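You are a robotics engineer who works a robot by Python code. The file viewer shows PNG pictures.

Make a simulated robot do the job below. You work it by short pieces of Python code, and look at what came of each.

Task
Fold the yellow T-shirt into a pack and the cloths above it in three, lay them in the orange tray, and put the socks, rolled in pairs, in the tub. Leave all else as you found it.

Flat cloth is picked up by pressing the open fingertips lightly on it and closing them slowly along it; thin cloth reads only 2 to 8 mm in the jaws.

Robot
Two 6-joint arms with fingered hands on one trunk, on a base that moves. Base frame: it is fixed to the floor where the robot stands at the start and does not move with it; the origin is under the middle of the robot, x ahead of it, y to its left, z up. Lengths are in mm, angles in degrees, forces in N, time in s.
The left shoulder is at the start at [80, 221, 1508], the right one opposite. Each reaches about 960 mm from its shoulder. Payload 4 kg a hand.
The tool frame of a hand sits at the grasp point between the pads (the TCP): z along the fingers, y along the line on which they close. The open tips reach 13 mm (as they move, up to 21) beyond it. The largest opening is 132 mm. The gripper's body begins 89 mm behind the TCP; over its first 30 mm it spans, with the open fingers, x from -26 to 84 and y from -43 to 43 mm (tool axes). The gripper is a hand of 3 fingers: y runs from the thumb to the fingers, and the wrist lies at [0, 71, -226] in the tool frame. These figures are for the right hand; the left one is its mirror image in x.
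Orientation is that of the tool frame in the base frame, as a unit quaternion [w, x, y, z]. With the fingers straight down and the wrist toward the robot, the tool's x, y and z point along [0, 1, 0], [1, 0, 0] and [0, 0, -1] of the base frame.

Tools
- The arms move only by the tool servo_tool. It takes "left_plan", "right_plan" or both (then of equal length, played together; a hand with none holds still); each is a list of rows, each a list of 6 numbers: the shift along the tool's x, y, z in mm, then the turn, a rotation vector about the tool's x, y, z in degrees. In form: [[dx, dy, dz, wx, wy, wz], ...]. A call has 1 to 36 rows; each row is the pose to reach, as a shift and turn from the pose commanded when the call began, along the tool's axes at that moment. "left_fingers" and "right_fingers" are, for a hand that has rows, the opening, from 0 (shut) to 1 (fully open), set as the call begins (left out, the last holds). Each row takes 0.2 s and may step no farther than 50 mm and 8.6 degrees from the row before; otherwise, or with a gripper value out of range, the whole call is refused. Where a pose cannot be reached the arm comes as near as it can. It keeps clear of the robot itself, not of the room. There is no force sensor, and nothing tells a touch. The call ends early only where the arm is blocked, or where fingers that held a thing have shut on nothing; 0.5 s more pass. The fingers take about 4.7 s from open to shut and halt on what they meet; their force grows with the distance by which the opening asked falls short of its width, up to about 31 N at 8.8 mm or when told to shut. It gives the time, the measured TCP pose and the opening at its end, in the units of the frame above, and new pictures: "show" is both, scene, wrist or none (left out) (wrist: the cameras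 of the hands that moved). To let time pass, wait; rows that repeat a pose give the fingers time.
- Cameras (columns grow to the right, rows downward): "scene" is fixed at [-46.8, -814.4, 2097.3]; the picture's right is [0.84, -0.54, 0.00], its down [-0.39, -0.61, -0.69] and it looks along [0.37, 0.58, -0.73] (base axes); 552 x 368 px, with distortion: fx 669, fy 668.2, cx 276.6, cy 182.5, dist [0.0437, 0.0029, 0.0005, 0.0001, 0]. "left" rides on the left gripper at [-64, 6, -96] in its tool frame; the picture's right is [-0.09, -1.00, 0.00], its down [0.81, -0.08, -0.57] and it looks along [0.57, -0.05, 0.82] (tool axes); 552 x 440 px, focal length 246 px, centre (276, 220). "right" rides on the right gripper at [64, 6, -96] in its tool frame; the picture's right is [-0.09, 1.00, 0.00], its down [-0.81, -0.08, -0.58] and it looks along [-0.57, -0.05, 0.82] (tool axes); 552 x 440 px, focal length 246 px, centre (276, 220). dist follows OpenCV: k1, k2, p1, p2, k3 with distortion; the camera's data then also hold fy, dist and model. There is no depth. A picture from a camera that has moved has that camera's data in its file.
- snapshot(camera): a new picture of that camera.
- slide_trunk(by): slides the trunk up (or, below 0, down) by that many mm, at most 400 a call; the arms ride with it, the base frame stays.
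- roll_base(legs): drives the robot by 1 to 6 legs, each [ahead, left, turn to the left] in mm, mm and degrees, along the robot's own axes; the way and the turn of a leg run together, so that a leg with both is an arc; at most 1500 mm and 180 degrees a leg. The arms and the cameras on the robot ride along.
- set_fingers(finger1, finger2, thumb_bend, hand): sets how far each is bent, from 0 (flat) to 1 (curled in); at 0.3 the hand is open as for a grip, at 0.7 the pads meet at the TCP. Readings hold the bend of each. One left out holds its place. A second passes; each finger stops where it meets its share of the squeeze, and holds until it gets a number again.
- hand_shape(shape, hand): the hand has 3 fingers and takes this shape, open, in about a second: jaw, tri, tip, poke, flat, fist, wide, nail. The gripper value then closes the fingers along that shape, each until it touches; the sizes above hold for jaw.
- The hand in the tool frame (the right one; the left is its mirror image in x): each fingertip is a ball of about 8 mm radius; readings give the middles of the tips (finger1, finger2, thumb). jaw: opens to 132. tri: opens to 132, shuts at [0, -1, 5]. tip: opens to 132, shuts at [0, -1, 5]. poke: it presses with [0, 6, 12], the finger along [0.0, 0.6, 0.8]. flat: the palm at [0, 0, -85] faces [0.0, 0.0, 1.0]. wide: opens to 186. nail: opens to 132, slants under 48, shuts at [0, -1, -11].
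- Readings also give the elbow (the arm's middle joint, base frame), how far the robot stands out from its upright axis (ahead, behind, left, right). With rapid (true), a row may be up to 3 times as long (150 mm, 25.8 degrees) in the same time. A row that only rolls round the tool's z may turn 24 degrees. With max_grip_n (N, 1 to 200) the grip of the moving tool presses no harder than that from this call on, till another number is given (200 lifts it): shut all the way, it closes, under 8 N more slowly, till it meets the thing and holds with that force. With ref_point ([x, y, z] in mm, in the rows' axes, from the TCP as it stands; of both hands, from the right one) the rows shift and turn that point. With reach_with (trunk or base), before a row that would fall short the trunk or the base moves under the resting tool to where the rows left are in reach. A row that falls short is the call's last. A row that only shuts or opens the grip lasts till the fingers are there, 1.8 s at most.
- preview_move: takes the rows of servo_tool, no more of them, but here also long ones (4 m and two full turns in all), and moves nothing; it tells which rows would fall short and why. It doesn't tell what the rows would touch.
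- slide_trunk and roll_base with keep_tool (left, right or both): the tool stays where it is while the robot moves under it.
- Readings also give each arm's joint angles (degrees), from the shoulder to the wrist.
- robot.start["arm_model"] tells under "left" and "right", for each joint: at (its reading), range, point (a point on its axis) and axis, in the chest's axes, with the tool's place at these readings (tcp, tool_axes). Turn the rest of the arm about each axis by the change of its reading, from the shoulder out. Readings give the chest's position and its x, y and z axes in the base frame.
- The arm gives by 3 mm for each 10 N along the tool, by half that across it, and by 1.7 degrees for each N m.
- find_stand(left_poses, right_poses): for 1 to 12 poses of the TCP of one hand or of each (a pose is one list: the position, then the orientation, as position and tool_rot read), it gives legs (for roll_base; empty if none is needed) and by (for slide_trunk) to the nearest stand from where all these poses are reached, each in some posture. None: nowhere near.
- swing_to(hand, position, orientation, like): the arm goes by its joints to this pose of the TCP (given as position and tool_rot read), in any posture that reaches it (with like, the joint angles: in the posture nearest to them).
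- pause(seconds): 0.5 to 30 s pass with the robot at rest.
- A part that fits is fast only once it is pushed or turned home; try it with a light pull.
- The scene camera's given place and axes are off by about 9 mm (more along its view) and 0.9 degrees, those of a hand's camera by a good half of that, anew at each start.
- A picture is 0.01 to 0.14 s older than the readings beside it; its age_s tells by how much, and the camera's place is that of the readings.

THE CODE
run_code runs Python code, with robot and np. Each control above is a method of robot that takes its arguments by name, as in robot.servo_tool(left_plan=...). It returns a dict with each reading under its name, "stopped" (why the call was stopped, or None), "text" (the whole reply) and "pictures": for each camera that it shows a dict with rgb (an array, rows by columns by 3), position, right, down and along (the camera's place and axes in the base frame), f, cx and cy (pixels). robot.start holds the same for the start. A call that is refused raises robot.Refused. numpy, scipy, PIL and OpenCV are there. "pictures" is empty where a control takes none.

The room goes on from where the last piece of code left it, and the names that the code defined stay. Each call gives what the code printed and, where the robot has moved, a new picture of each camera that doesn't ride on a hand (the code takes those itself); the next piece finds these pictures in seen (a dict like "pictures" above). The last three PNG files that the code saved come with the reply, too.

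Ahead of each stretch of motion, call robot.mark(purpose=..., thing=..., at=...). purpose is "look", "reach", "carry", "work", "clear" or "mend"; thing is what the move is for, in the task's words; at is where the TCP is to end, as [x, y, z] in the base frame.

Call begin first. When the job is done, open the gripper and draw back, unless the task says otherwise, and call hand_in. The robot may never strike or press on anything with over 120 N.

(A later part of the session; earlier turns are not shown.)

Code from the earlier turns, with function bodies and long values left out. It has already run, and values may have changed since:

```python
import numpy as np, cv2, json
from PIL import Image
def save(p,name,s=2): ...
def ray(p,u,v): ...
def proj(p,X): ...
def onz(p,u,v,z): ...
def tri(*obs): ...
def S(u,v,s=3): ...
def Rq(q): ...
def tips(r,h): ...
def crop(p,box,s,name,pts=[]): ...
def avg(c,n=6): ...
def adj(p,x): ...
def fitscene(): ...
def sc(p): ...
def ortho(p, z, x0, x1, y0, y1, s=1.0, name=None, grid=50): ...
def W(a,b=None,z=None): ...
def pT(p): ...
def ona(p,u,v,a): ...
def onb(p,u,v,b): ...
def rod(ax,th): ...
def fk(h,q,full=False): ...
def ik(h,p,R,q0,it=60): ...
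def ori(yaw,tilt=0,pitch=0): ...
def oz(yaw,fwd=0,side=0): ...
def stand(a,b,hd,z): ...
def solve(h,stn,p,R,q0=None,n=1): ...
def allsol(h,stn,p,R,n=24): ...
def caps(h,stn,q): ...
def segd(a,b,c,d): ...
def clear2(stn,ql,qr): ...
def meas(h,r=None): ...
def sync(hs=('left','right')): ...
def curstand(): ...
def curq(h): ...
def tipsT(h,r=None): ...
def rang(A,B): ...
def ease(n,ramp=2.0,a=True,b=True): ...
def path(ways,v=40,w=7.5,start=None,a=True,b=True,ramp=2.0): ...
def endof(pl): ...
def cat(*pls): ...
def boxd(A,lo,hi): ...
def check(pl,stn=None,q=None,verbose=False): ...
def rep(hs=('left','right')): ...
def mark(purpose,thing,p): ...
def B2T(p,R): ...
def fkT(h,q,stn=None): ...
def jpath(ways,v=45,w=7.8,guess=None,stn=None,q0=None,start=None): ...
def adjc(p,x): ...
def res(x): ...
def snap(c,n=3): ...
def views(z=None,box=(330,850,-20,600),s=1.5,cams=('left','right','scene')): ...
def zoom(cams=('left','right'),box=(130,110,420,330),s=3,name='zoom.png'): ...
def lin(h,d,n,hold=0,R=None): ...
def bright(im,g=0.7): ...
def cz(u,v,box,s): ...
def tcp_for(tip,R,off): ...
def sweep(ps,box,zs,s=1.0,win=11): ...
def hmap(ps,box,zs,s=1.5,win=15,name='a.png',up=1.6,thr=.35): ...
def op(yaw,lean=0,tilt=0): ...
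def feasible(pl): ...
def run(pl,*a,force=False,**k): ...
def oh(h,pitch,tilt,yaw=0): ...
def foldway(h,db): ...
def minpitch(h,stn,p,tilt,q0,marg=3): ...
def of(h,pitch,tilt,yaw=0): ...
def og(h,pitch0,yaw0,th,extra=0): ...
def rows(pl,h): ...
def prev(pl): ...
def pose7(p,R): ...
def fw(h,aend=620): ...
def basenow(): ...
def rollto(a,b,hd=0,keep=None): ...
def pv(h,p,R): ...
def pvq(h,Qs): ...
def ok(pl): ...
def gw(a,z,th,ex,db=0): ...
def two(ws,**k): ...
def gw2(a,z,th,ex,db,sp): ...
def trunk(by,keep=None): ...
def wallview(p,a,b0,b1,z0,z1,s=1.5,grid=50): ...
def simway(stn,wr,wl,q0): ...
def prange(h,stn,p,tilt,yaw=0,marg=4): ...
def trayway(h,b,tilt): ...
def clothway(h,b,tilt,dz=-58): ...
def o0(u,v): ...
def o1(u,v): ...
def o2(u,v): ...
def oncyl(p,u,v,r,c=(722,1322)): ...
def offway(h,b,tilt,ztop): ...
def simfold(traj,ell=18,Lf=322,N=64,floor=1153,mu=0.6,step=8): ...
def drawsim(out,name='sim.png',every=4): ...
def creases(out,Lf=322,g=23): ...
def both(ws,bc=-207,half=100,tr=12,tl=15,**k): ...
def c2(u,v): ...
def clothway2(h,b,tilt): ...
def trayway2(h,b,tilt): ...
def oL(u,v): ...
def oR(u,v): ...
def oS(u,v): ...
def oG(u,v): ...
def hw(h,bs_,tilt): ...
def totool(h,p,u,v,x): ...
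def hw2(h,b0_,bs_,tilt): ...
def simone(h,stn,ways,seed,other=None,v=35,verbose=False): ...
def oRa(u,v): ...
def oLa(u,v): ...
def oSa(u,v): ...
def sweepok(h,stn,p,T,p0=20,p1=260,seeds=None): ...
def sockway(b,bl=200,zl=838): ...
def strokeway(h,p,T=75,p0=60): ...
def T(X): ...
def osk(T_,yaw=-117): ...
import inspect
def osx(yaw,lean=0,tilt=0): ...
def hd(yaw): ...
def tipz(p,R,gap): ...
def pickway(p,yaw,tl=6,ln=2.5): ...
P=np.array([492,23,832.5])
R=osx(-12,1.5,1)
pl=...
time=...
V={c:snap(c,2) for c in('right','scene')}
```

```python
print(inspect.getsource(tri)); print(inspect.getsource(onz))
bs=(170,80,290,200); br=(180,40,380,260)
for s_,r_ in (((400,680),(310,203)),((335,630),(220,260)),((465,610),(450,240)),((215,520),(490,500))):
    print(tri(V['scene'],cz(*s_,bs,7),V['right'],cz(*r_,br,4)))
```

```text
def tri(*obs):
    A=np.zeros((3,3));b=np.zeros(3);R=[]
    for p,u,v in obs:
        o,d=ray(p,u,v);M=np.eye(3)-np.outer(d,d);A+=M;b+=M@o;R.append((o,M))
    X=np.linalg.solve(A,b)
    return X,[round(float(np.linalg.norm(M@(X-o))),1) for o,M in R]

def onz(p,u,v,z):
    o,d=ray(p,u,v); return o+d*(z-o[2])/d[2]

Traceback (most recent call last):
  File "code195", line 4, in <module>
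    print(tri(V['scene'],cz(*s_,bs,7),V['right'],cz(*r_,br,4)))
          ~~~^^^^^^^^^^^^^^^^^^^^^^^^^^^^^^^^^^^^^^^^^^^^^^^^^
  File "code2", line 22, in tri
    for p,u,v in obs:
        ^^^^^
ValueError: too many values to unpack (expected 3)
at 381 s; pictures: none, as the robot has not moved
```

```python
for s_,r_ in (((400,680),(310,203)),((335,630),(220,260)),((465,610),(450,240)),((465,610),(220,260)),((215,520),(490,500))):
    print(tri((V['scene'],*cz(*s_,bs,7)),(V['right'],*cz(*r_,br,4))))
```

```text
(array([524.1,  51.9, 865.4]), [4.8, 4.8])
(array([523.8,  85. , 872.7]), [1.6, 1.6])
(array([504.4,   8.9, 943.1]), [0.7, 0.7])
(array([535.5,  60.9, 892.7]), [21.1, 21.1])
(array([ 444.3,   38.6, 1014.6]), [18.2, 18.2])
at 381 s; pictures: none, as the robot has not moved
```

```python
mark('carry','red sock',[490,320,836])
pl=path({'right':[([490,20,1100],osx(-108,0,4)),([465,90,1068],osx(-100,4,4)),([450,165,985],osx(-102,8,4)),([468,245,895],osx(-108,10,2)),([490,320,845],osx(-110,4,0))]},v=[30,35,35,35,30]); check(pl)
if ok(pl):
    run(pl)
    V=views(823,(360,660,-60,420),2.0)
```

```text
rows 15 {'right': [0.0, 0.0, 11.1, 9.0]} arms 122 {'shelf': (51, 'r', 5, 1), 'trayfront': (31, 'r', 6, 1), 'wall': (254, 'r', 6, 14), 'top': (95, 'r', 4, 14), 'rail': (164, 'r', 6, 0), 'trayleft': (32, 'r', 6, 1), 'trayright': (280, 'r', 3, 1)}
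   q {'right': [-42.0, 25.0, 49.0, 24.0, -44.0, 139.0]}
t 384.5 right [491.  320.5 845.3] err [1.  0.5 0.3] 0.1 gap 0.0 tips [[11.7, 3.2, 5.2], [-11.9, 3.1, 5.1], [0.6, -7.8, 2.8]] tipz [840.3 840.5 842. ]
at 385 s; pictures: scene, hands.png, top.png
```

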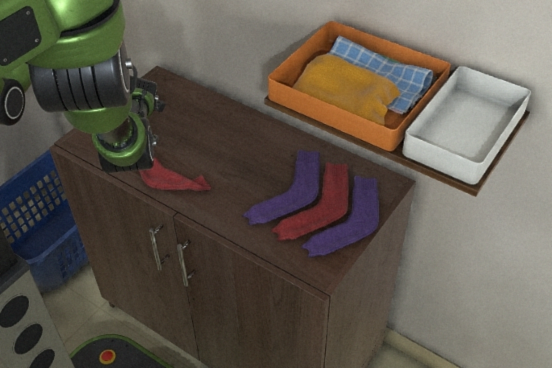

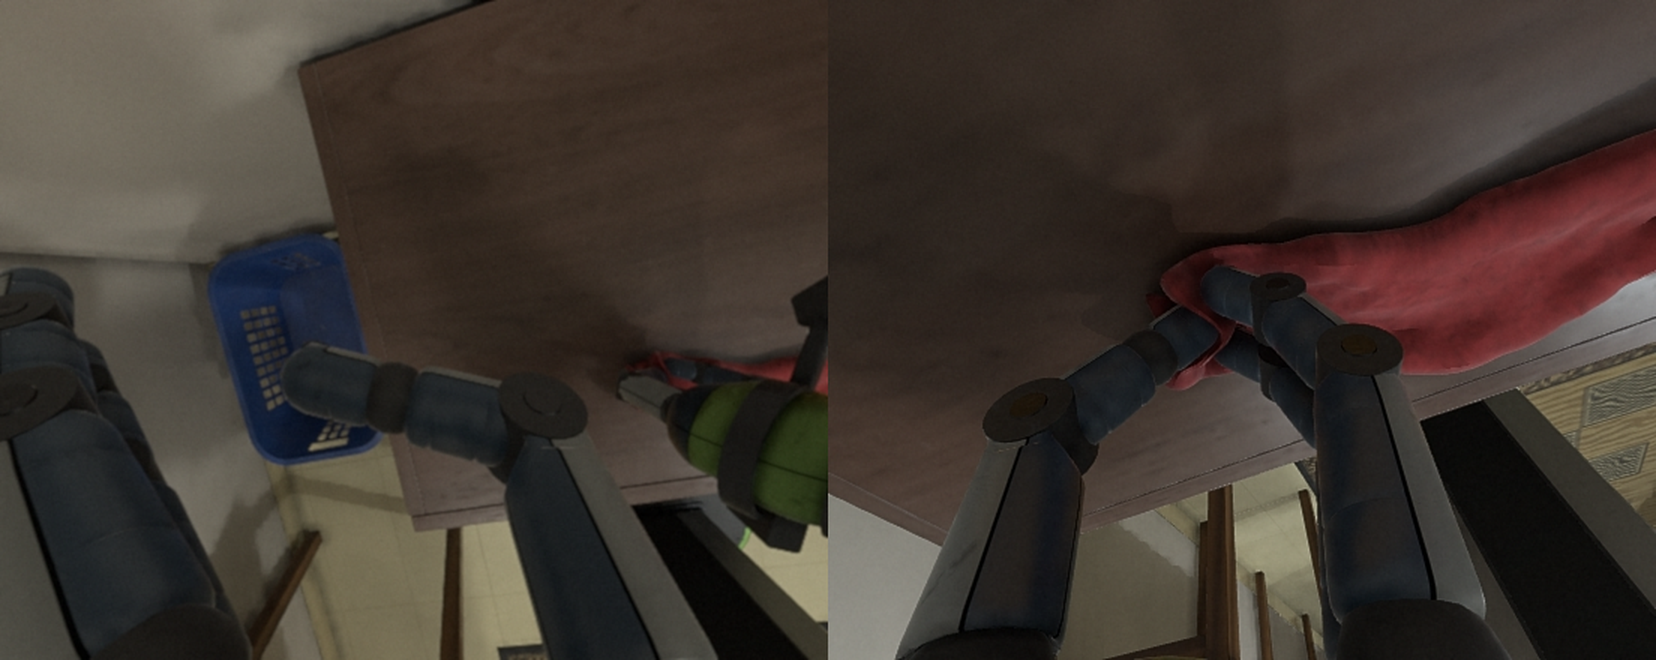

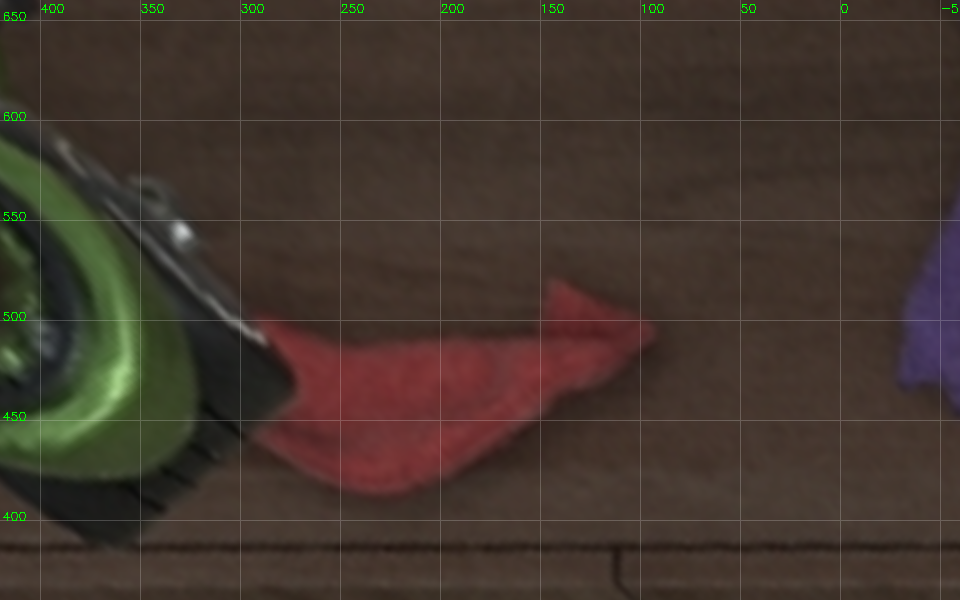

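```python
V={c:snap(c,4) for c in('right','scene')}
im=crop(V['scene'],(125,145,235,215),10,'c.png'); Image.fromarray(bright(im,.65)).save('c.png')
im=ortho(V['right'],824,380,580,60,380,3); Image.fromarray(bright(im,.65)).save('top.png')
```

```text
at 385 s; pictures: c.png, top.png
```

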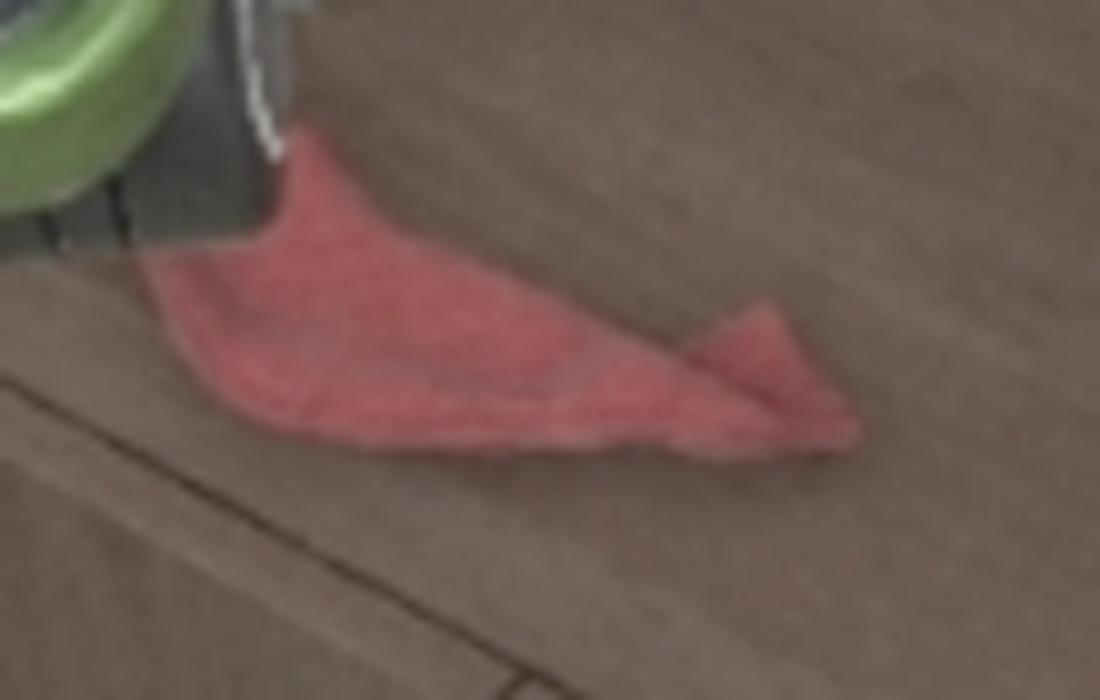

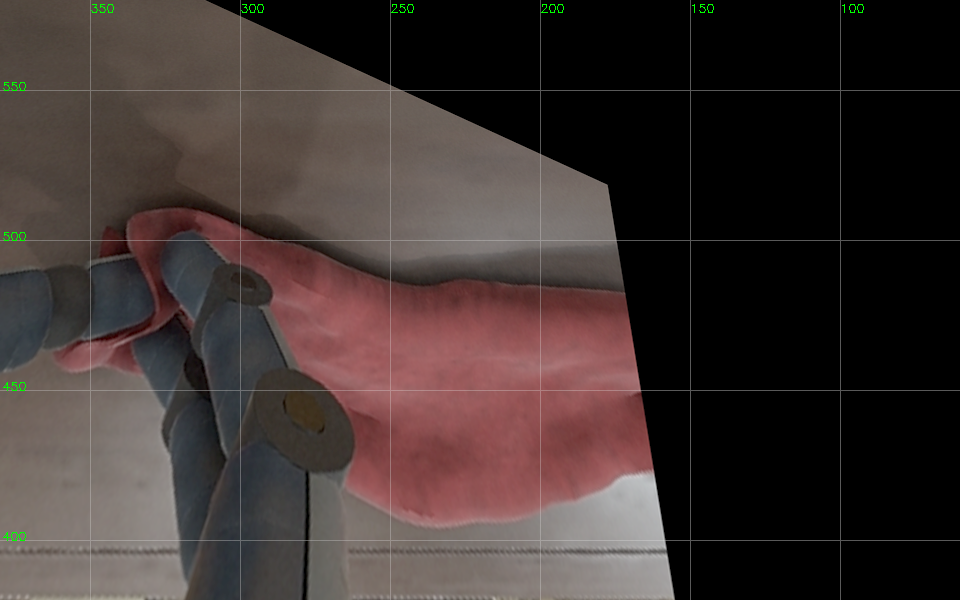

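```python
def pickway(p,yaw,tl=11,ln=3.4):
    p=np.array(p,float); d=hd(yaw)
    return [(p-38*d+[0,0,55],osx(yaw,26,18)),(p-14*d+[0,0,21],osx(yaw,14,15)),(p-3*d+[0,0,8],osx(yaw,ln+2,tl+1)),(p,osx(yaw,ln,tl))]
P2=[497,-152,833.3]; w=pickway(P2,-25); print(tipz(*w[-1],35).round(1))
simone('right',curstand(),w,[0,20,60,10,-90,20],v=8)
pl1=path({'right':[([490,322,834.8],osx(-110,1.2,0))]},v=6)
d=-18*hd(-110); e=endof(pl1)
pl2={'right':[(e['right'][0]+d*min(1,(i+.6)/7),e['right'][1]) for i in range(7)]}
pl3=path({'right':[(pl2['right'][-1][0]+[0,-3,35],osx(-108,3,2)),([460,120,935],osx(-62,18,14)),([455,-90,915],osx(-30,26,18)),w[0],w[1]]},v=[25,45,45,35,20],start=endof(pl2))
pl=cat(pl1,pl2,pl3); check(pl); print(ok(pl))
```

```text
[[ 525.6 -151.3  832.2]
 [ 515.9 -172.7  827.6]
 [ 474.  -140.4  827.8]]
start [  20.   -7.   96.   15. -103.   -3.] 0
rows 10 {'right': [0.0, 0.0, 3.2, 6.8]} arms 322 {'shelf': (6, 'r', 3, 7), 'trayfront': (31, 'r', 3, 7), 'wall': (238, 'r', 3, 9), 'top': (81, 'r', 4, 9), 'rail': (307, 'r', 3, 7), 'trayleft': (105, 'r', 3, 6), 'trayright': (108, 'r', 3, 7)}
   q {'right': [18.0, 17.0, 59.0, 13.0, -111.0, 3.0]}
rows 30 {'right': [0.0, 0.0, 6.3, 15.6]} arms 100 {'shelf': (24, 'r', 3, 29), 'trayfront': (42, 'r', 3, 29), 'wall': (250, 'r', 6, 9), 'top': (85, 'r', 4, 9), 'rail': (249, 'r', 3, 14), 'trayleft': (104, 'r', 3, 21), 'trayright': (125, 'r', 3, 29)}
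   q {'right': [19.0, 5.0, 78.0, 15.0, -109.0, 0.0]}
True
at 385 s; pictures: scene
```

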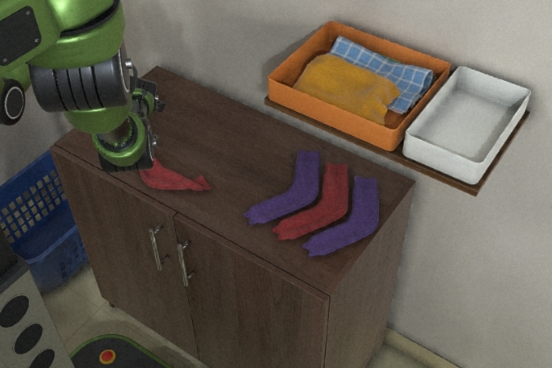

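```python
run(pl1)
mark('clear','red sock',pl2['right'][-1][0])
run(pl2,fr=36/132)
zoom(('right',),(120,120,440,350),3,'z1.png')
```

```text
t 385.7 right [491.3 322.5 836.2] err [1.3 0.5 1.4] 0.3 gap 0.0 tips [[11.7, 3.2, 5.2], [-11.9, 3.1, 5.1], [0.6, -7.8, 2.8]] tipz [831.1 831.1 833.2]
t 387.8 right [496.8 338.7 835.4] err [1.  0.7 0.6] 0.2 gap 22.1 tips [[12.5, 18.3, 4.9], [-11.7, 17.1, 4.2], [0.1, -17.3, 2.7]] tipz [830.9 831.5 832.4]
at 388 s; pictures: scene, z1.png
```

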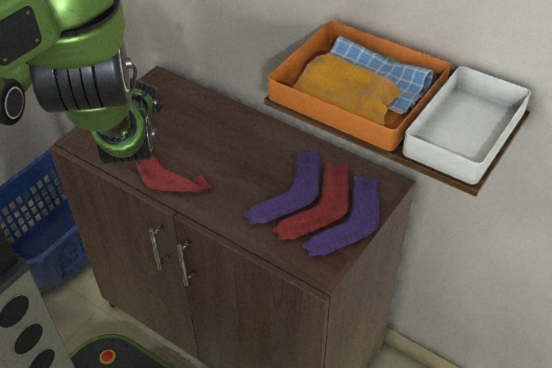

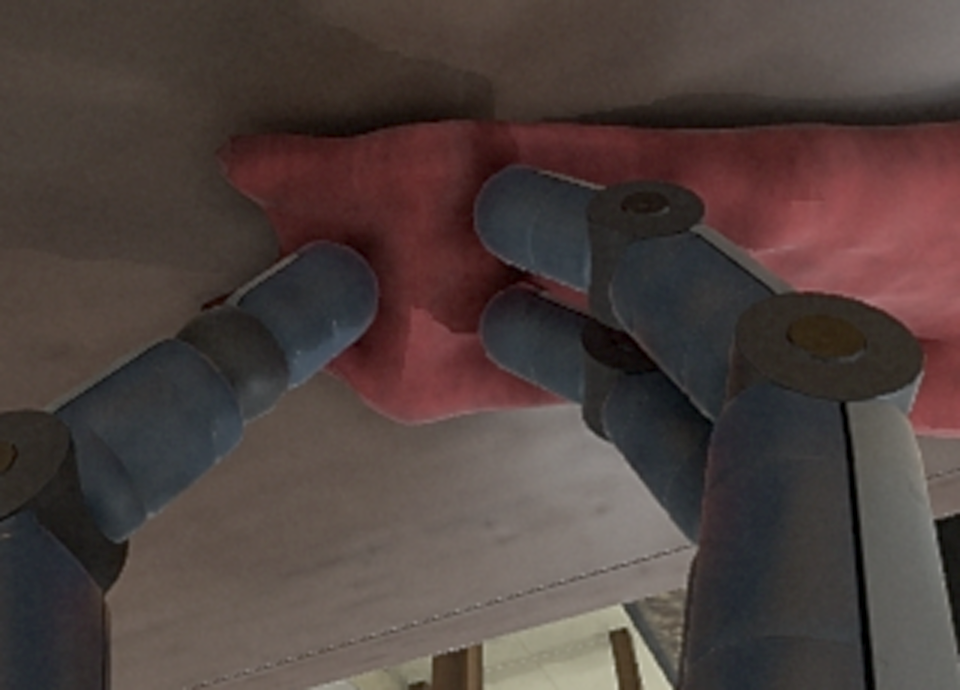

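```python
mark('reach','second red sock',P2)
run(pl3)
V={c:snap(c) for c in('right','scene')}
pts=proj(V['right'],tipz(*w[-1],35)-[0,0,5]); crop(V['right'],(130,90,420,330),3,'c.png',pts)
ortho(V['scene'],824,360,800,-320,420,2,'top.png');
```

```text
t 392.5 right [ 484.8 -146.5  854.9] err [ 0.5 -0.4  0.6] 0.2 gap 34.9 tips [[12.1, 26.4, 4.8], [-12.8, 26.1, 6.5], [-0.2, -26.5, 3.8]] tipz [859.9 852.  844.8]
at 392 s; pictures: scene, c.png, top.png
```

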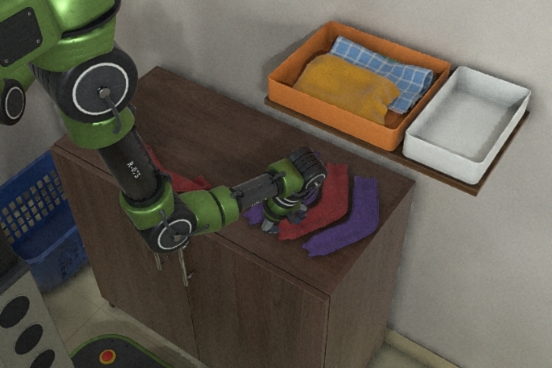

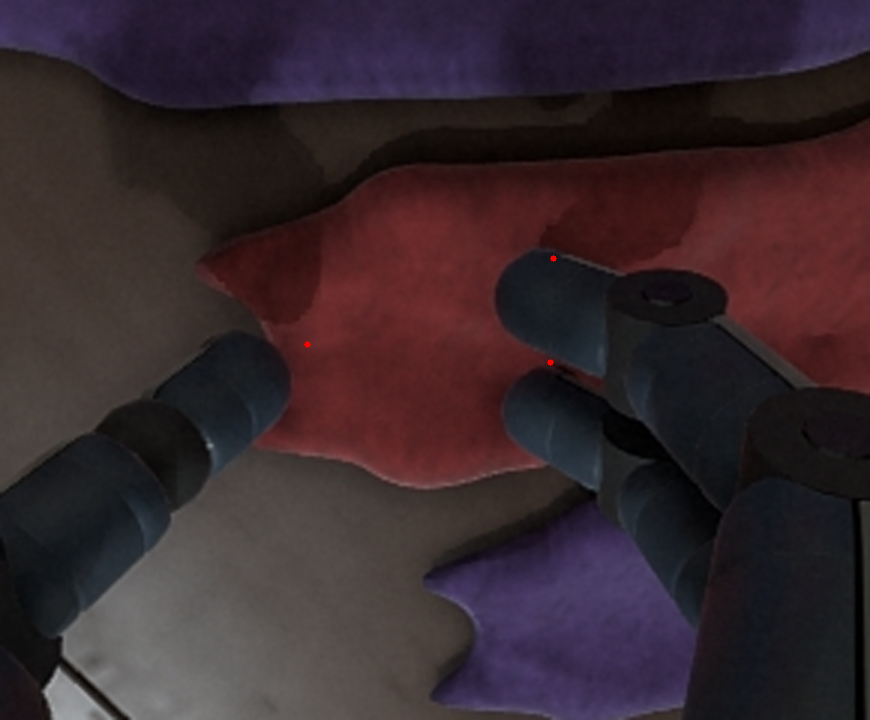

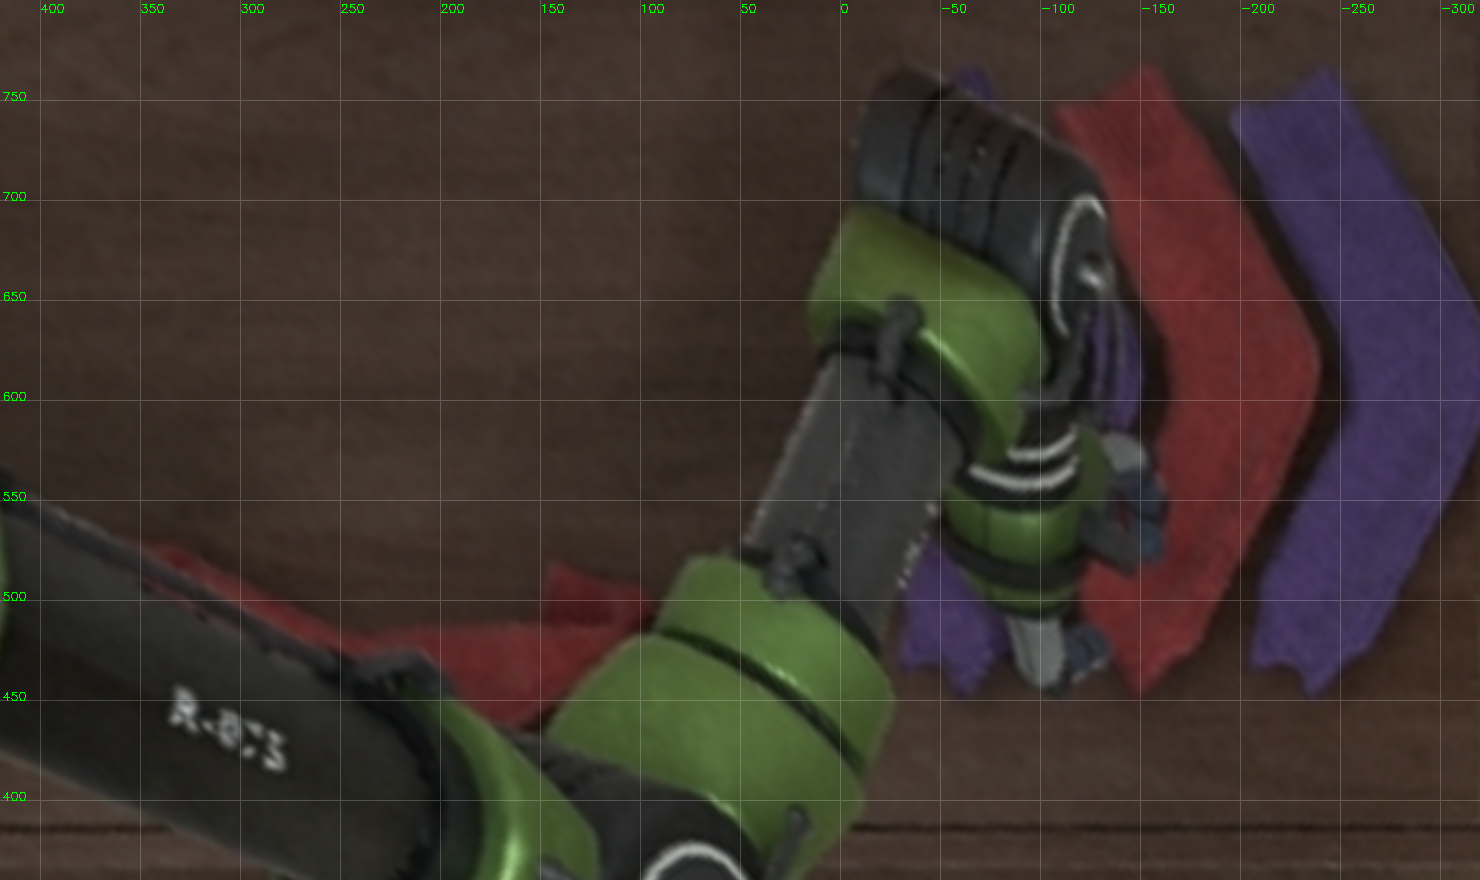

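```python
P2=np.array([498,-152,833.3]); w=pickway(P2,-25,9,3)
pl=path({'right':w[2:]},v=[12,6]); check(pl)
if ok(pl):
    run(pl)
    run({'right':lin('right',[0,0,0],1,0)},fr=0,max_grip_n=200)
    zoom(('right',),(150,120,400,350),4,'z1.png')
```

```text
rows 5 {'right': [0.0, 0.0, 3.1, 7.5]} arms 322 {'shelf': (3, 'r', 3, 1), 'trayfront': (28, 'r', 3, 1), 'wall': (233, 'r', 3, 4), 'top': (82, 'r', 4, 4), 'rail': (300, 'r', 3, 2), 'trayleft': (99, 'r', 3, 1), 'trayright': (110, 'r', 3, 2)}
   q {'right': [17.0, 17.0, 58.0, 12.0, -111.0, 5.0]}
t 393.9 right [ 498.9 -151.8  836.5] err [0.9 0.2 3.2] 0.3 gap 36.5 tips [[12.1, 26.4, 4.8], [-11.6, 25.9, 5.2], [-0.2, -26.5, 3.8]] tipz [835.  830.8 831.5]
t 396.8 right [ 499.4 -152.7  835.5] err [ 1.4 -0.7  2.2] 0.2 gap 0.0 tips [[11.7, 2.0, 6.1], [-12.3, 2.1, 3.5], [-0.6, -6.9, 2.9]] tipz [831.4 830.2 832.2]
at 397 s; pictures: scene, z1.png
```

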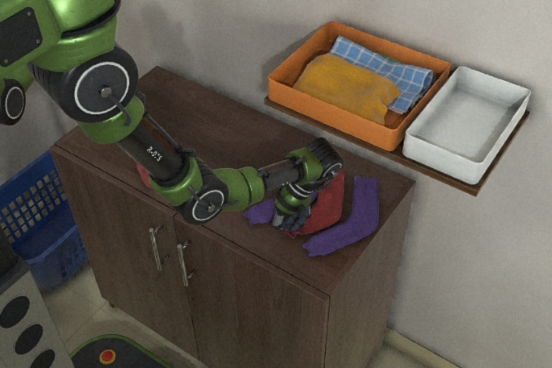

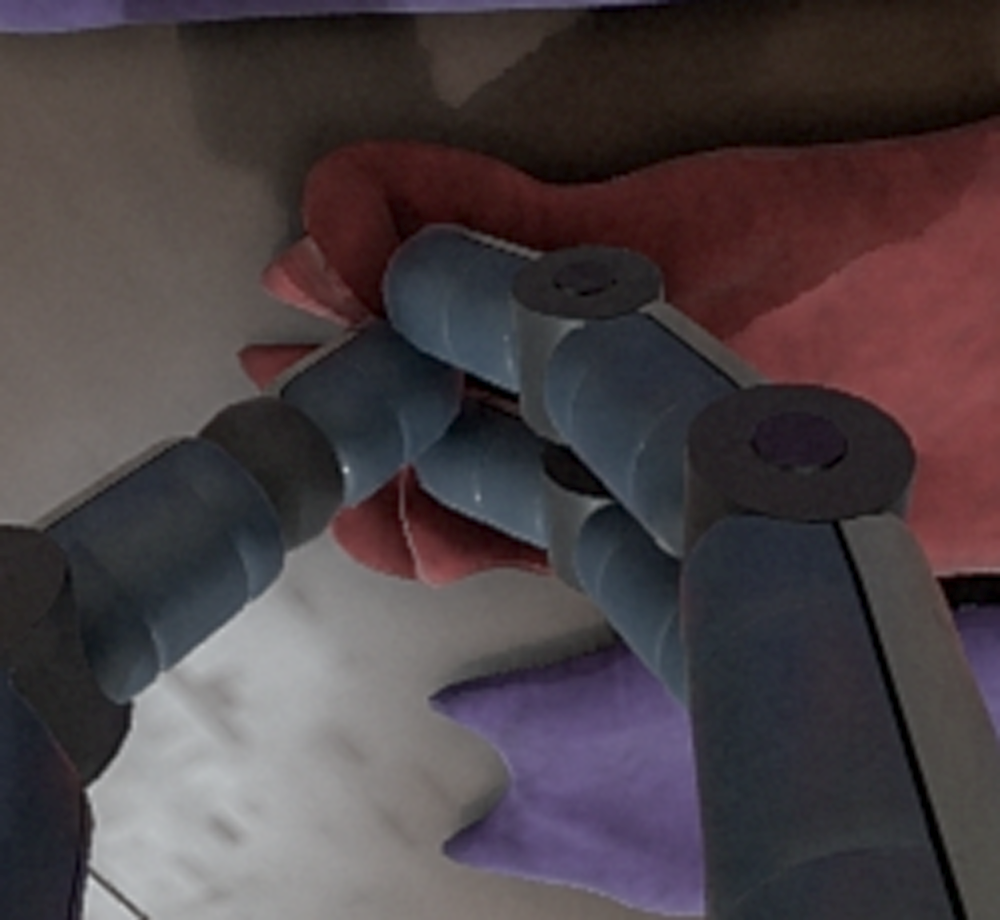

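```python
mark('carry','second red sock',[490,320,840])
pl=path({'right':[([494,-151,841],osx(-25,7,11)),([486,-152,858],osx(-25,16,14))]},v=[8,14]); check(pl)
if ok(pl):
    run(pl)
    zoom(('right',),(150,120,400,350),4,'z1.png')
```

```text
rows 4 {'right': [0.0, 0.0, 3.7, 8.4]} arms 322 {'shelf': (6, 'r', 3, 1), 'trayfront': (31, 'r', 3, 1), 'wall': (239, 'r', 3, 0), 'top': (84, 'r', 4, 0), 'rail': (302, 'r', 3, 0), 'trayleft': (101, 'r', 3, 1), 'trayright': (112, 'r', 3, 0)}
   q {'right': [19.0, 4.0, 80.0, 14.0, -108.0, 0.0]}
t 398.3 right [ 487.2 -153.   858. ] err [ 1.2 -1.   0. ] 0.1 gap 0.0 tips [[11.7, 2.0, 6.1], [-12.3, 2.1, 3.5], [-0.7, -6.3, 3.0]] tipz [855.6 852.5 853.3]
at 398 s; pictures: scene, z1.png
```

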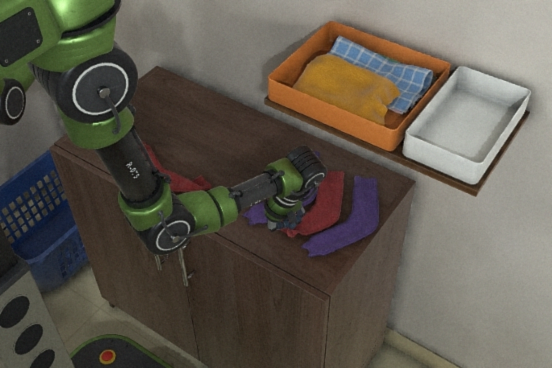

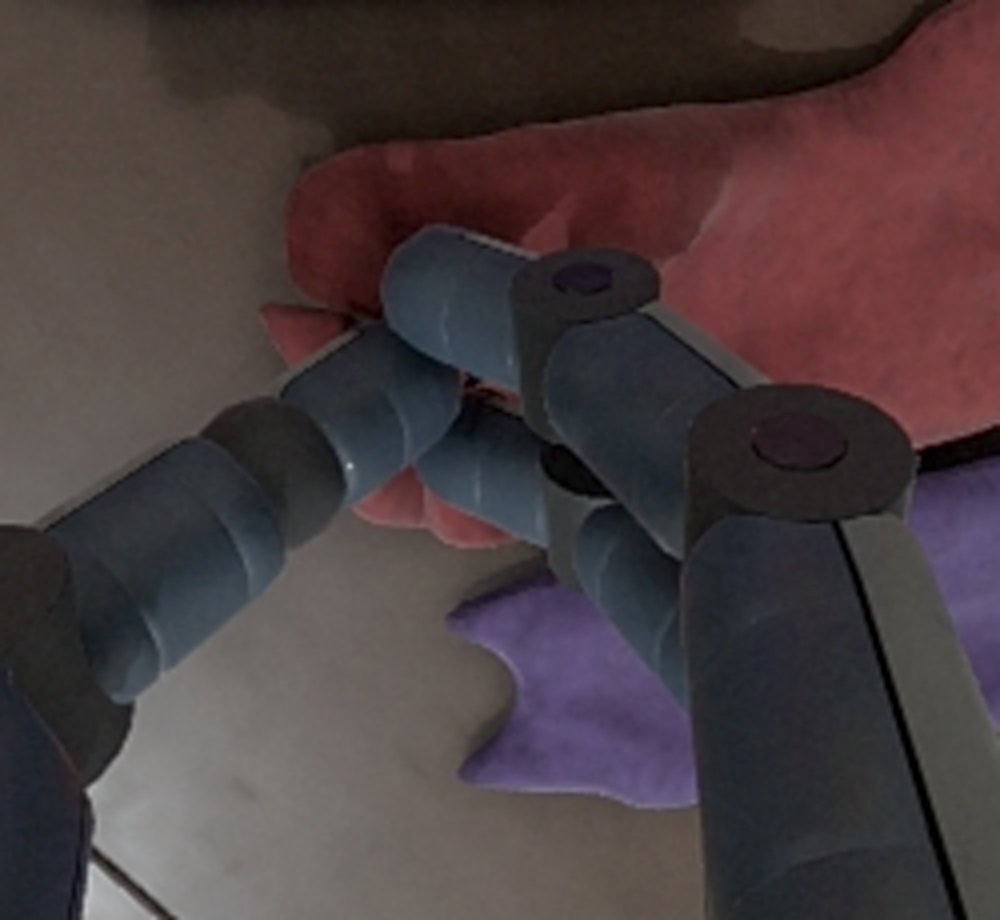

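```python
pl=path({'right':[([474,-170,930],osx(-25,24,14)),([472,-190,1060],osx(-28,30,14)),([476,-170,1150],osx(-45,28,14)),([480,-60,1160],osx(-85,8,10)),([480,40,1150],osx(-110,-8,4))]},v=[30,35,30,35,30],w=6); check(pl)
if ok(pl):
    run(pl)
    time.sleep(1.5)
    V={c:snap(c,2) for c in('right','scene')}
    crop(V['scene'],(130,60,400,270),4,'c.png')
    crop(V['right'],(130,0,430,300),3,'c2.png')
```

```text
rows 24 {'right': [121.2, 30.1, 0.0, 13.3]} arms 322 {'shelf': (-10, 'r', 5, 7), 'trayfront': (-24, 'r', 5, 14), 'wall': (245, 'r', 5, 12), 'top': (110, 'r', 4, 0), 'rail': (146, 'r', 6, 17), 'trayleft': (-6, 'r', 5, 16), 'trayright': (114, 'r', 5, 7)}
   q {'right': [-4.0, 4.0, 129.0, 42.0, -102.0, 133.0]}
PREVIEW right hand would fall short: row 5, 6, 7, 8, 9, 10, 11, 12, 13, 14, 15, 16, 17, 18, 19, 20, 21, 22, 23, 24 (row 5: joint 5 at its end (1 is at the shoulder); short by 32.0 mm and 1.0 degrees; another posture of the arm reaches the last pose; with reach_with the robot looks for a place from which the rows are in reach)
right fingertips at the last pose, as now bent (base frame): [[437.0, 228.0, 1145.0], [413.0, 226.0, 1145.0], [425.0, 234.0, 1148.0]]
at 398 s; pictures: scene
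```

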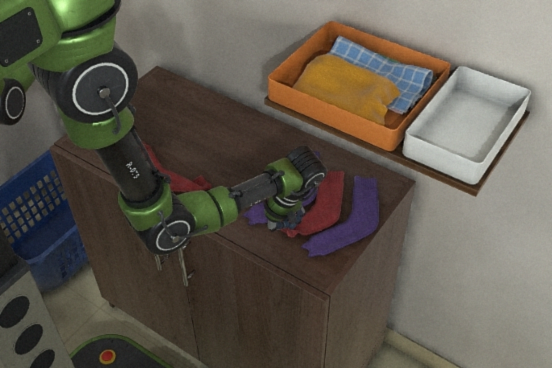

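```python
stn=curstand()
for p in ([474,-170,930],[474,-180,1000],[474,-180,1070],[476,-170,1150],[480,-70,1155],[480,40,1150]):
    o=[]
    for yaw in (-25,-50,-80,-110):
        best=None
        for s_ in range(0,80,3):
            R=oz(yaw,s_)
            q,e,ea=solve('right',stn,p,R,[10,0,110,10,-100,-yaw-15])
            if e<.5 and q[4]>-111: best=s_;break
        o.append(best)
    print(p,o)
```

```text
[474, -170, 930] [30, 27, 9, 0]
[474, -180, 1000] [42, 39, 24, 0]
[474, -180, 1070] [51, 48, 36, 9]
[476, -170, 1150] [60, 60, 45, 21]
[480, -70, 1155] [57, 51, 33, 12]
[480, 40, 1150] [54, 42, 21, 0]
at 398 s; pictures: none, as the robot has not moved
```

```python
pl=path({'right':[([474,-168,930],oz(-28,35,6)),([472,-185,1020],oz(-35,49,4)),([474,-180,1110],oz(-52,57)),([478,-140,1160],oz(-82,46)),([480,-50,1160],oz(-102,23)),([480,40,1150],osx(-110,-8,6))]},v=[30,35,30,30,30,30],w=6); check(pl)
if ok(pl):
    run(pl)
    time.sleep(1.5)
    V={c:snap(c,2) for c in('right','scene')}
    crop(V['scene'],(130,60,400,270),4,'c.png')
    crop(V['right'],(130,0,430,300),3,'c2.png')
```

```text
rows 23 {'right': [0.0, 0.0, 6.8, 10.0]} arms 320 {'shelf': (34, 'r', 3, 0), 'trayfront': (41, 'r', 5, 18), 'wall': (281, 'r', 6, 22), 'top': (108, 'r', 4, 0), 'rail': (169, 'r', 6, 22), 'trayleft': (47, 'r', 5, 18), 'trayright': (128, 'r', 3, 0)}
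   q {'right': [-4.0, 3.0, 130.0, 41.0, -100.0, 132.0]}
t 403.5 right [ 480.2   39.6 1150.8] err [ 0.2 -0.4  0.8] 0.3 gap 0.0 tips [[11.7, 2.0, 6.1], [-12.3, 2.1, 3.5], [-0.7, -6.3, 3.0]] tipz [1145.8 1145.7 1148.7]
at 405 s; pictures: scene, c.png, c2.png
```

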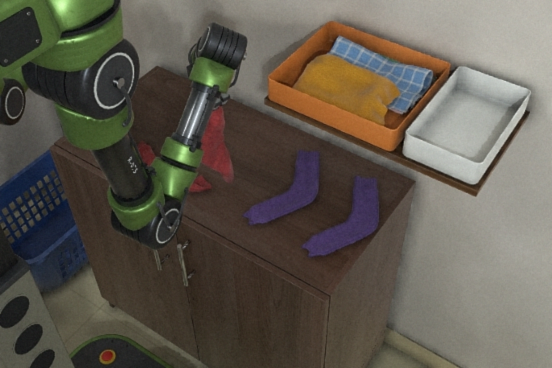

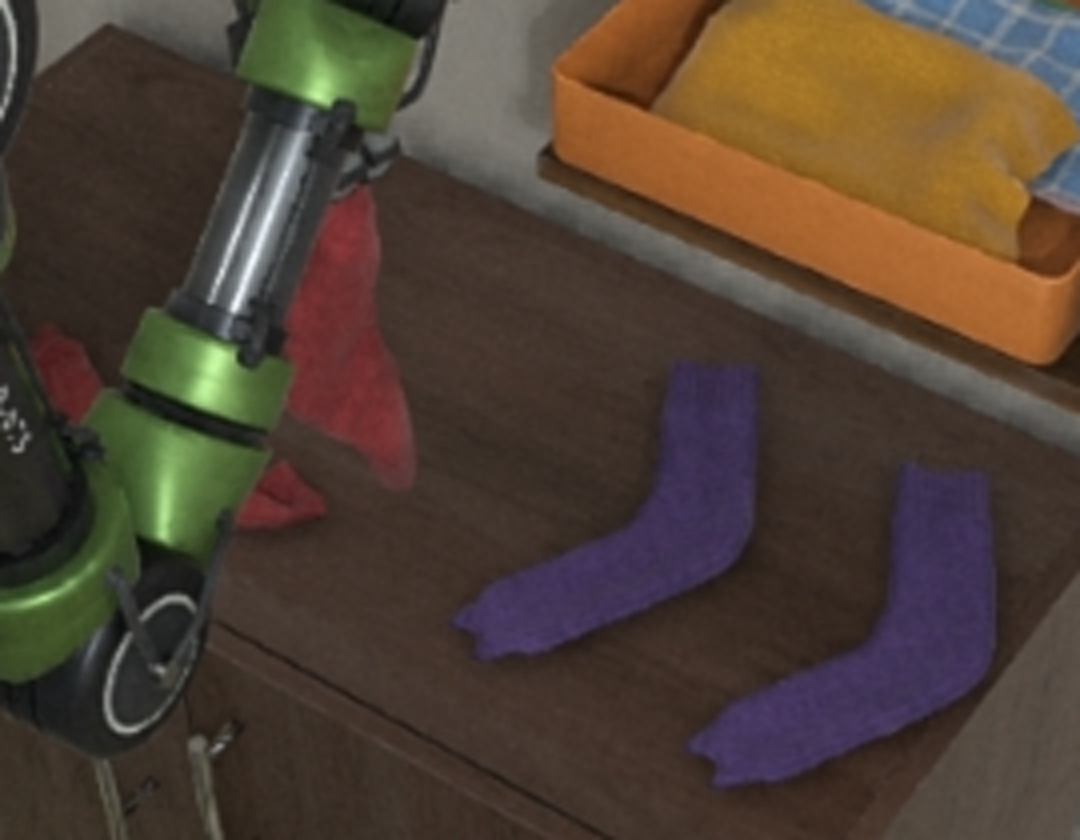

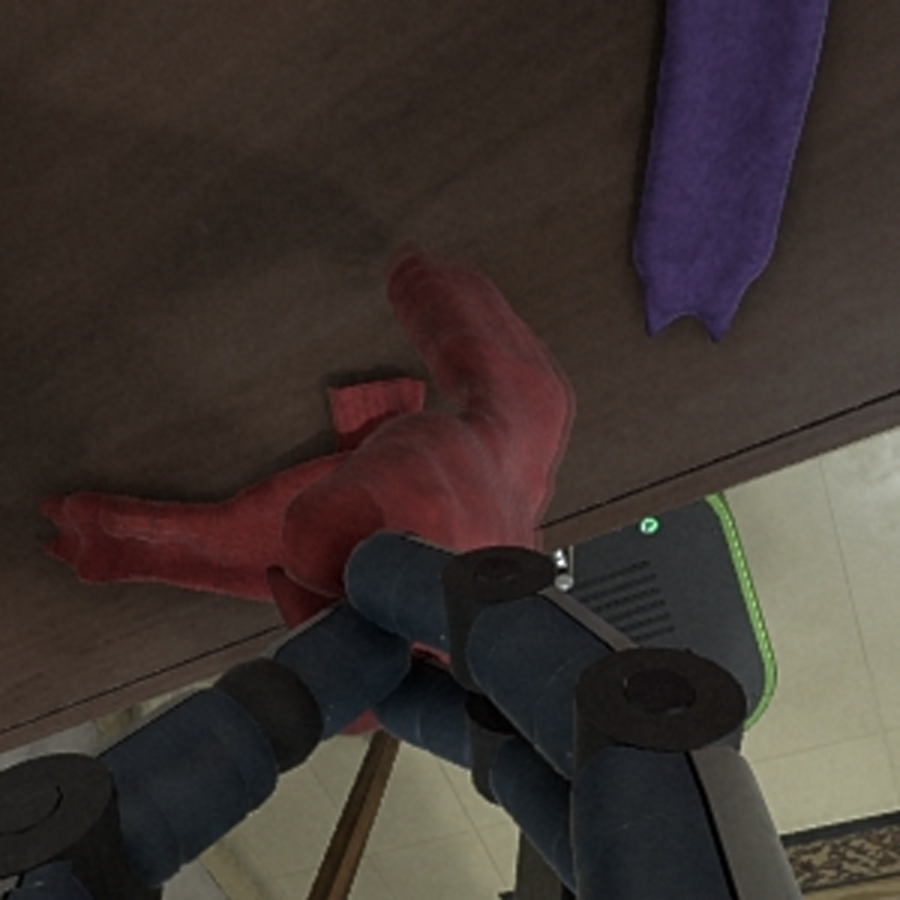

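```python
V={c:snap(c,3) for c in('right','scene')}
bs=(185,110,265,200); br=(230,60,350,200)
a_=crop(V['scene'],bs,9,'c.png'); b_=crop(V['right'],br,6,'c2.png')
Image.fromarray(bright(a_)).save('c.png'); Image.fromarray(bright(b_)).save('c2.png')
Image.fromarray(bright(ortho(V['right'],824,380,600,-60,400,2.5))).save('top.png')
```

```text
at 406 s; pictures: c.png, c2.png, top.png
```

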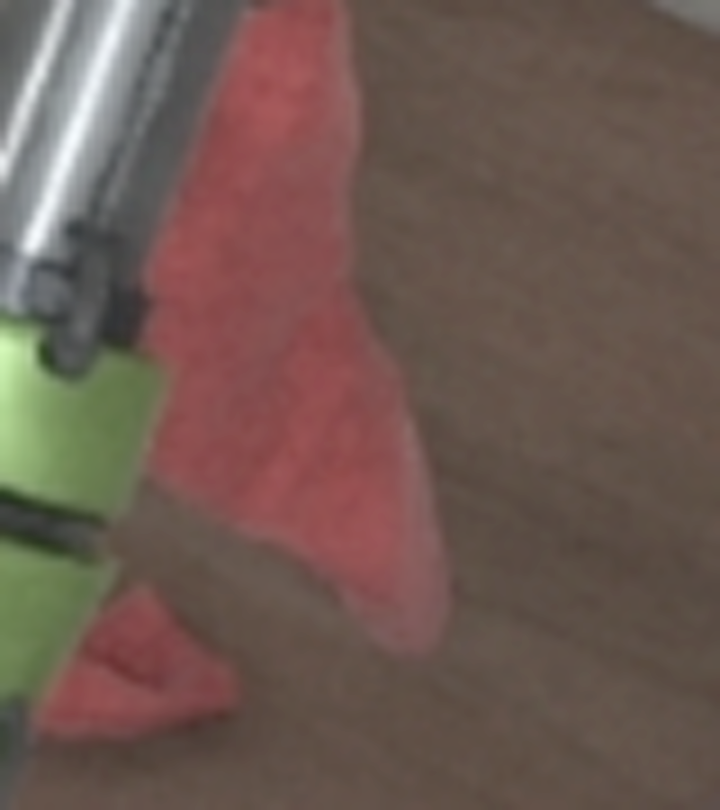

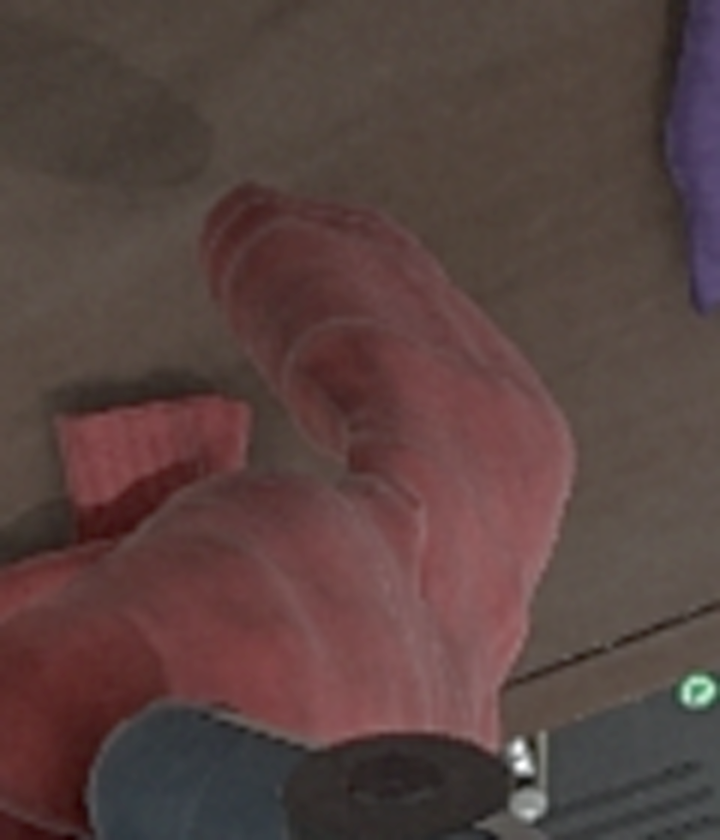

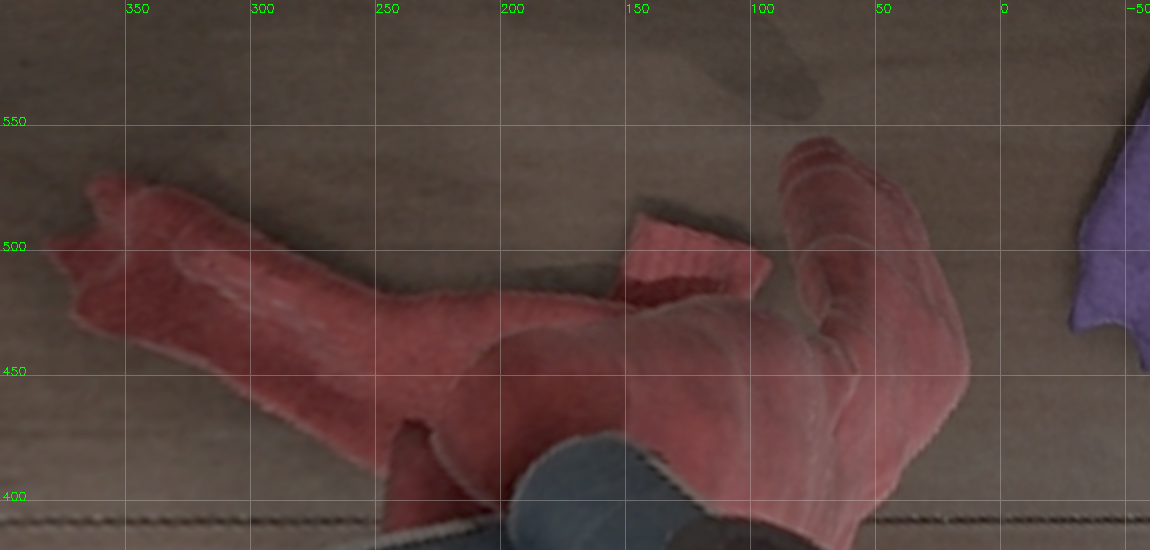

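```python
for s_,r_ in (((415,650),(250,188)),((415,650),(380,215)),((445,600),(220,230))):
    print(tri((V['scene'],*cz(*s_,bs,9)),(V['right'],*cz(*r_,br,6))))
pl=path({'right':[([478,48,1112],osx(-130,-8,6)),([472,68,1090],osx(-135,-6,6)),([452,135,1060],osx(-130,0,6))]},v=[22,22,25],w=6); check(pl)
if ok(pl):
    run(pl)
    time.sleep(.6)
    V={c:snap(c,2) for c in('right','scene')}
    Image.fromarray(bright(crop(V['scene'],(130,90,280,220),6,'c.png'))).save('c.png')
    Image.fromarray(bright(ortho(V['right'],824,380,620,-60,400,2.5))).save('top.png')
```

```text
(array([544.8,  66.9, 819.8]), [1.9, 1.9])
(array([521.4,  38.8, 856.7]), [4.0, 4.0])
(array([543.2,  64.9, 845.7]), [11.6, 11.6])
rows 9 {'right': [0.0, 0.0, 13.3, 6.7]} arms 239 {'shelf': (66, 'r', 6, 3), 'trayfront': (43, 'r', 6, 2), 'wall': (284, 'r', 6, 0), 'top': (309, 'r', 4, 8), 'rail': (172, 'r', 6, 0), 'trayleft': (47, 'r', 6, 2), 'trayright': (298, 'r', 3, 0)}
   q {'right': [-29.0, -2.0, 121.0, 9.0, -79.0, 158.0]}
t 408.6 right [ 452.2  135.  1060.7] err [0.2 0.  0.7] 0.2 gap 0.0 tips [[12.0, 1.4, 5.0], [-12.3, 2.1, 3.5], [-0.7, -6.3, 3.0]] tipz [1057.  1056.  1057.6]
at 409 s; pictures: scene, c.png, top.png
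```

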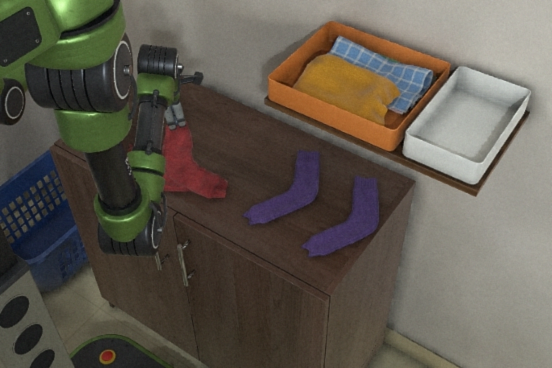

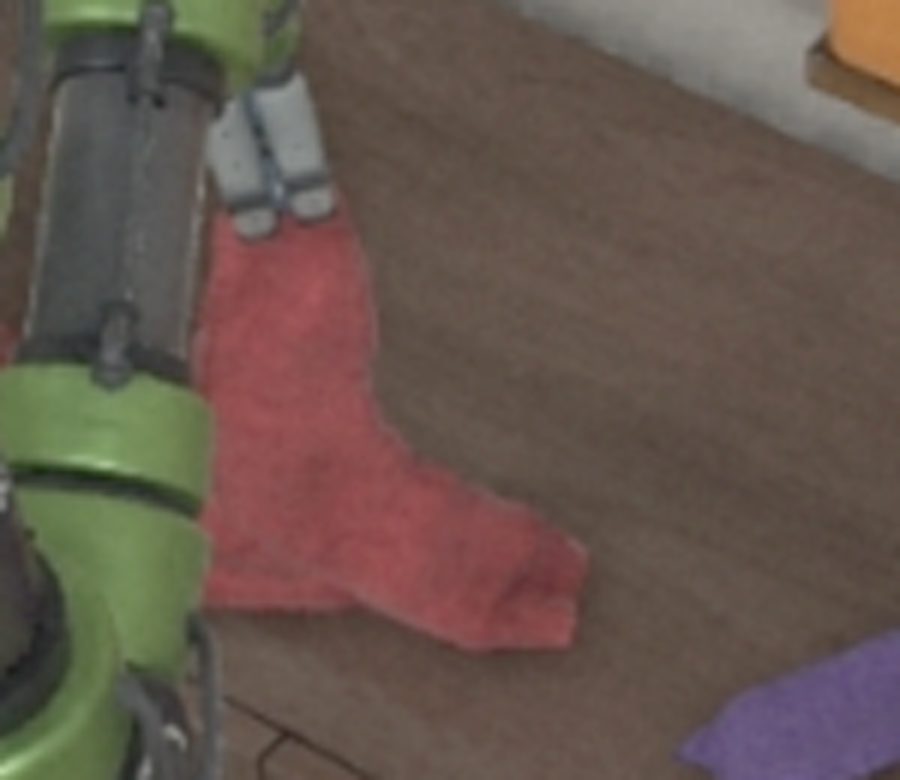

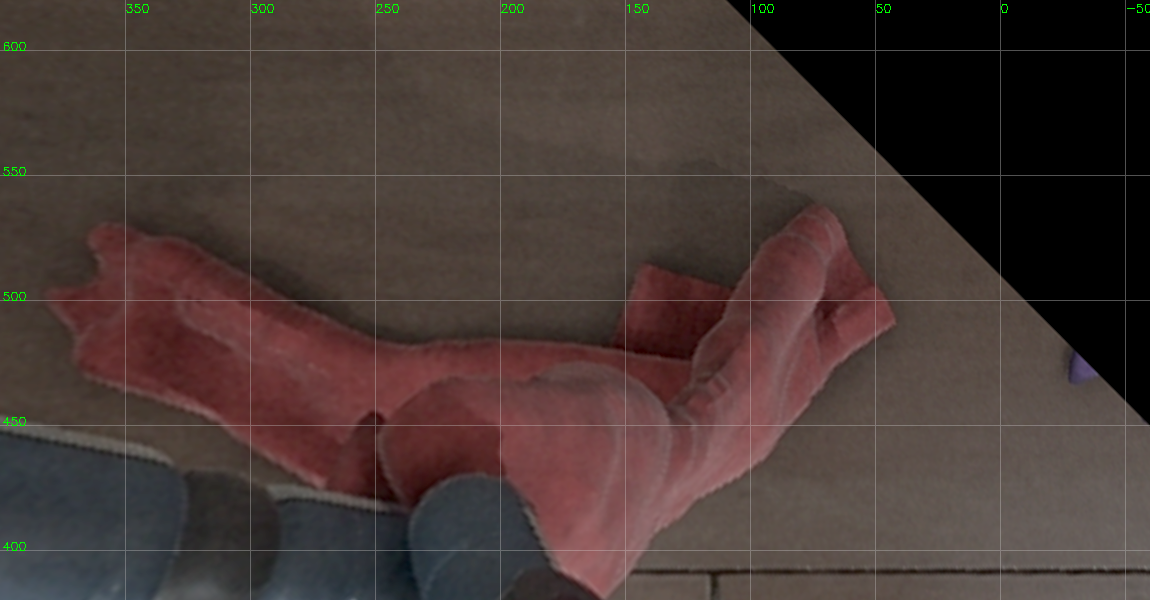

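```python
mark('carry','second red sock',[491,323,848])
pl=path({'right':[([452,200,992],osx(-120,4,4)),([470,266,910],osx(-114,6,2)),([491,322,850],osx(-113,3,0))]},v=[32,32,28],w=6); check(pl)
if ok(pl):
    run(pl)
    V=views(825,(380,600,0,420),2.5)
    Image.fromarray(bright(ortho(V['right'],828,380,580,120,420,3))).save('c.png')
```

```text
rows 11 {'right': [0.0, 0.0, 14.3, 8.4]} arms 120 {'shelf': (140, 'r', 6, 0), 'trayfront': (149, 'r', 6, 0), 'wall': (255, 'r', 6, 10), 'top': (100, 'r', 4, 10), 'rail': (242, 'r', 6, 0), 'trayleft': (151, 'r', 6, 0), 'trayright': (422, 'r', 3, 0)}
   q {'right': [-42.0, 24.0, 51.0, 22.0, -43.0, 143.0]}
t 412.0 right [491.8 321.4 850.8] err [ 0.8 -0.6  0.8] 0.3 gap 0.0 tips [[12.0, 1.4, 5.0], [-12.3, 2.1, 3.5], [0.0, -5.4, 2.8]] tipz [845.9 847.5 847.7]
at 412 s; pictures: scene, hands.png, top.png, c.png
```

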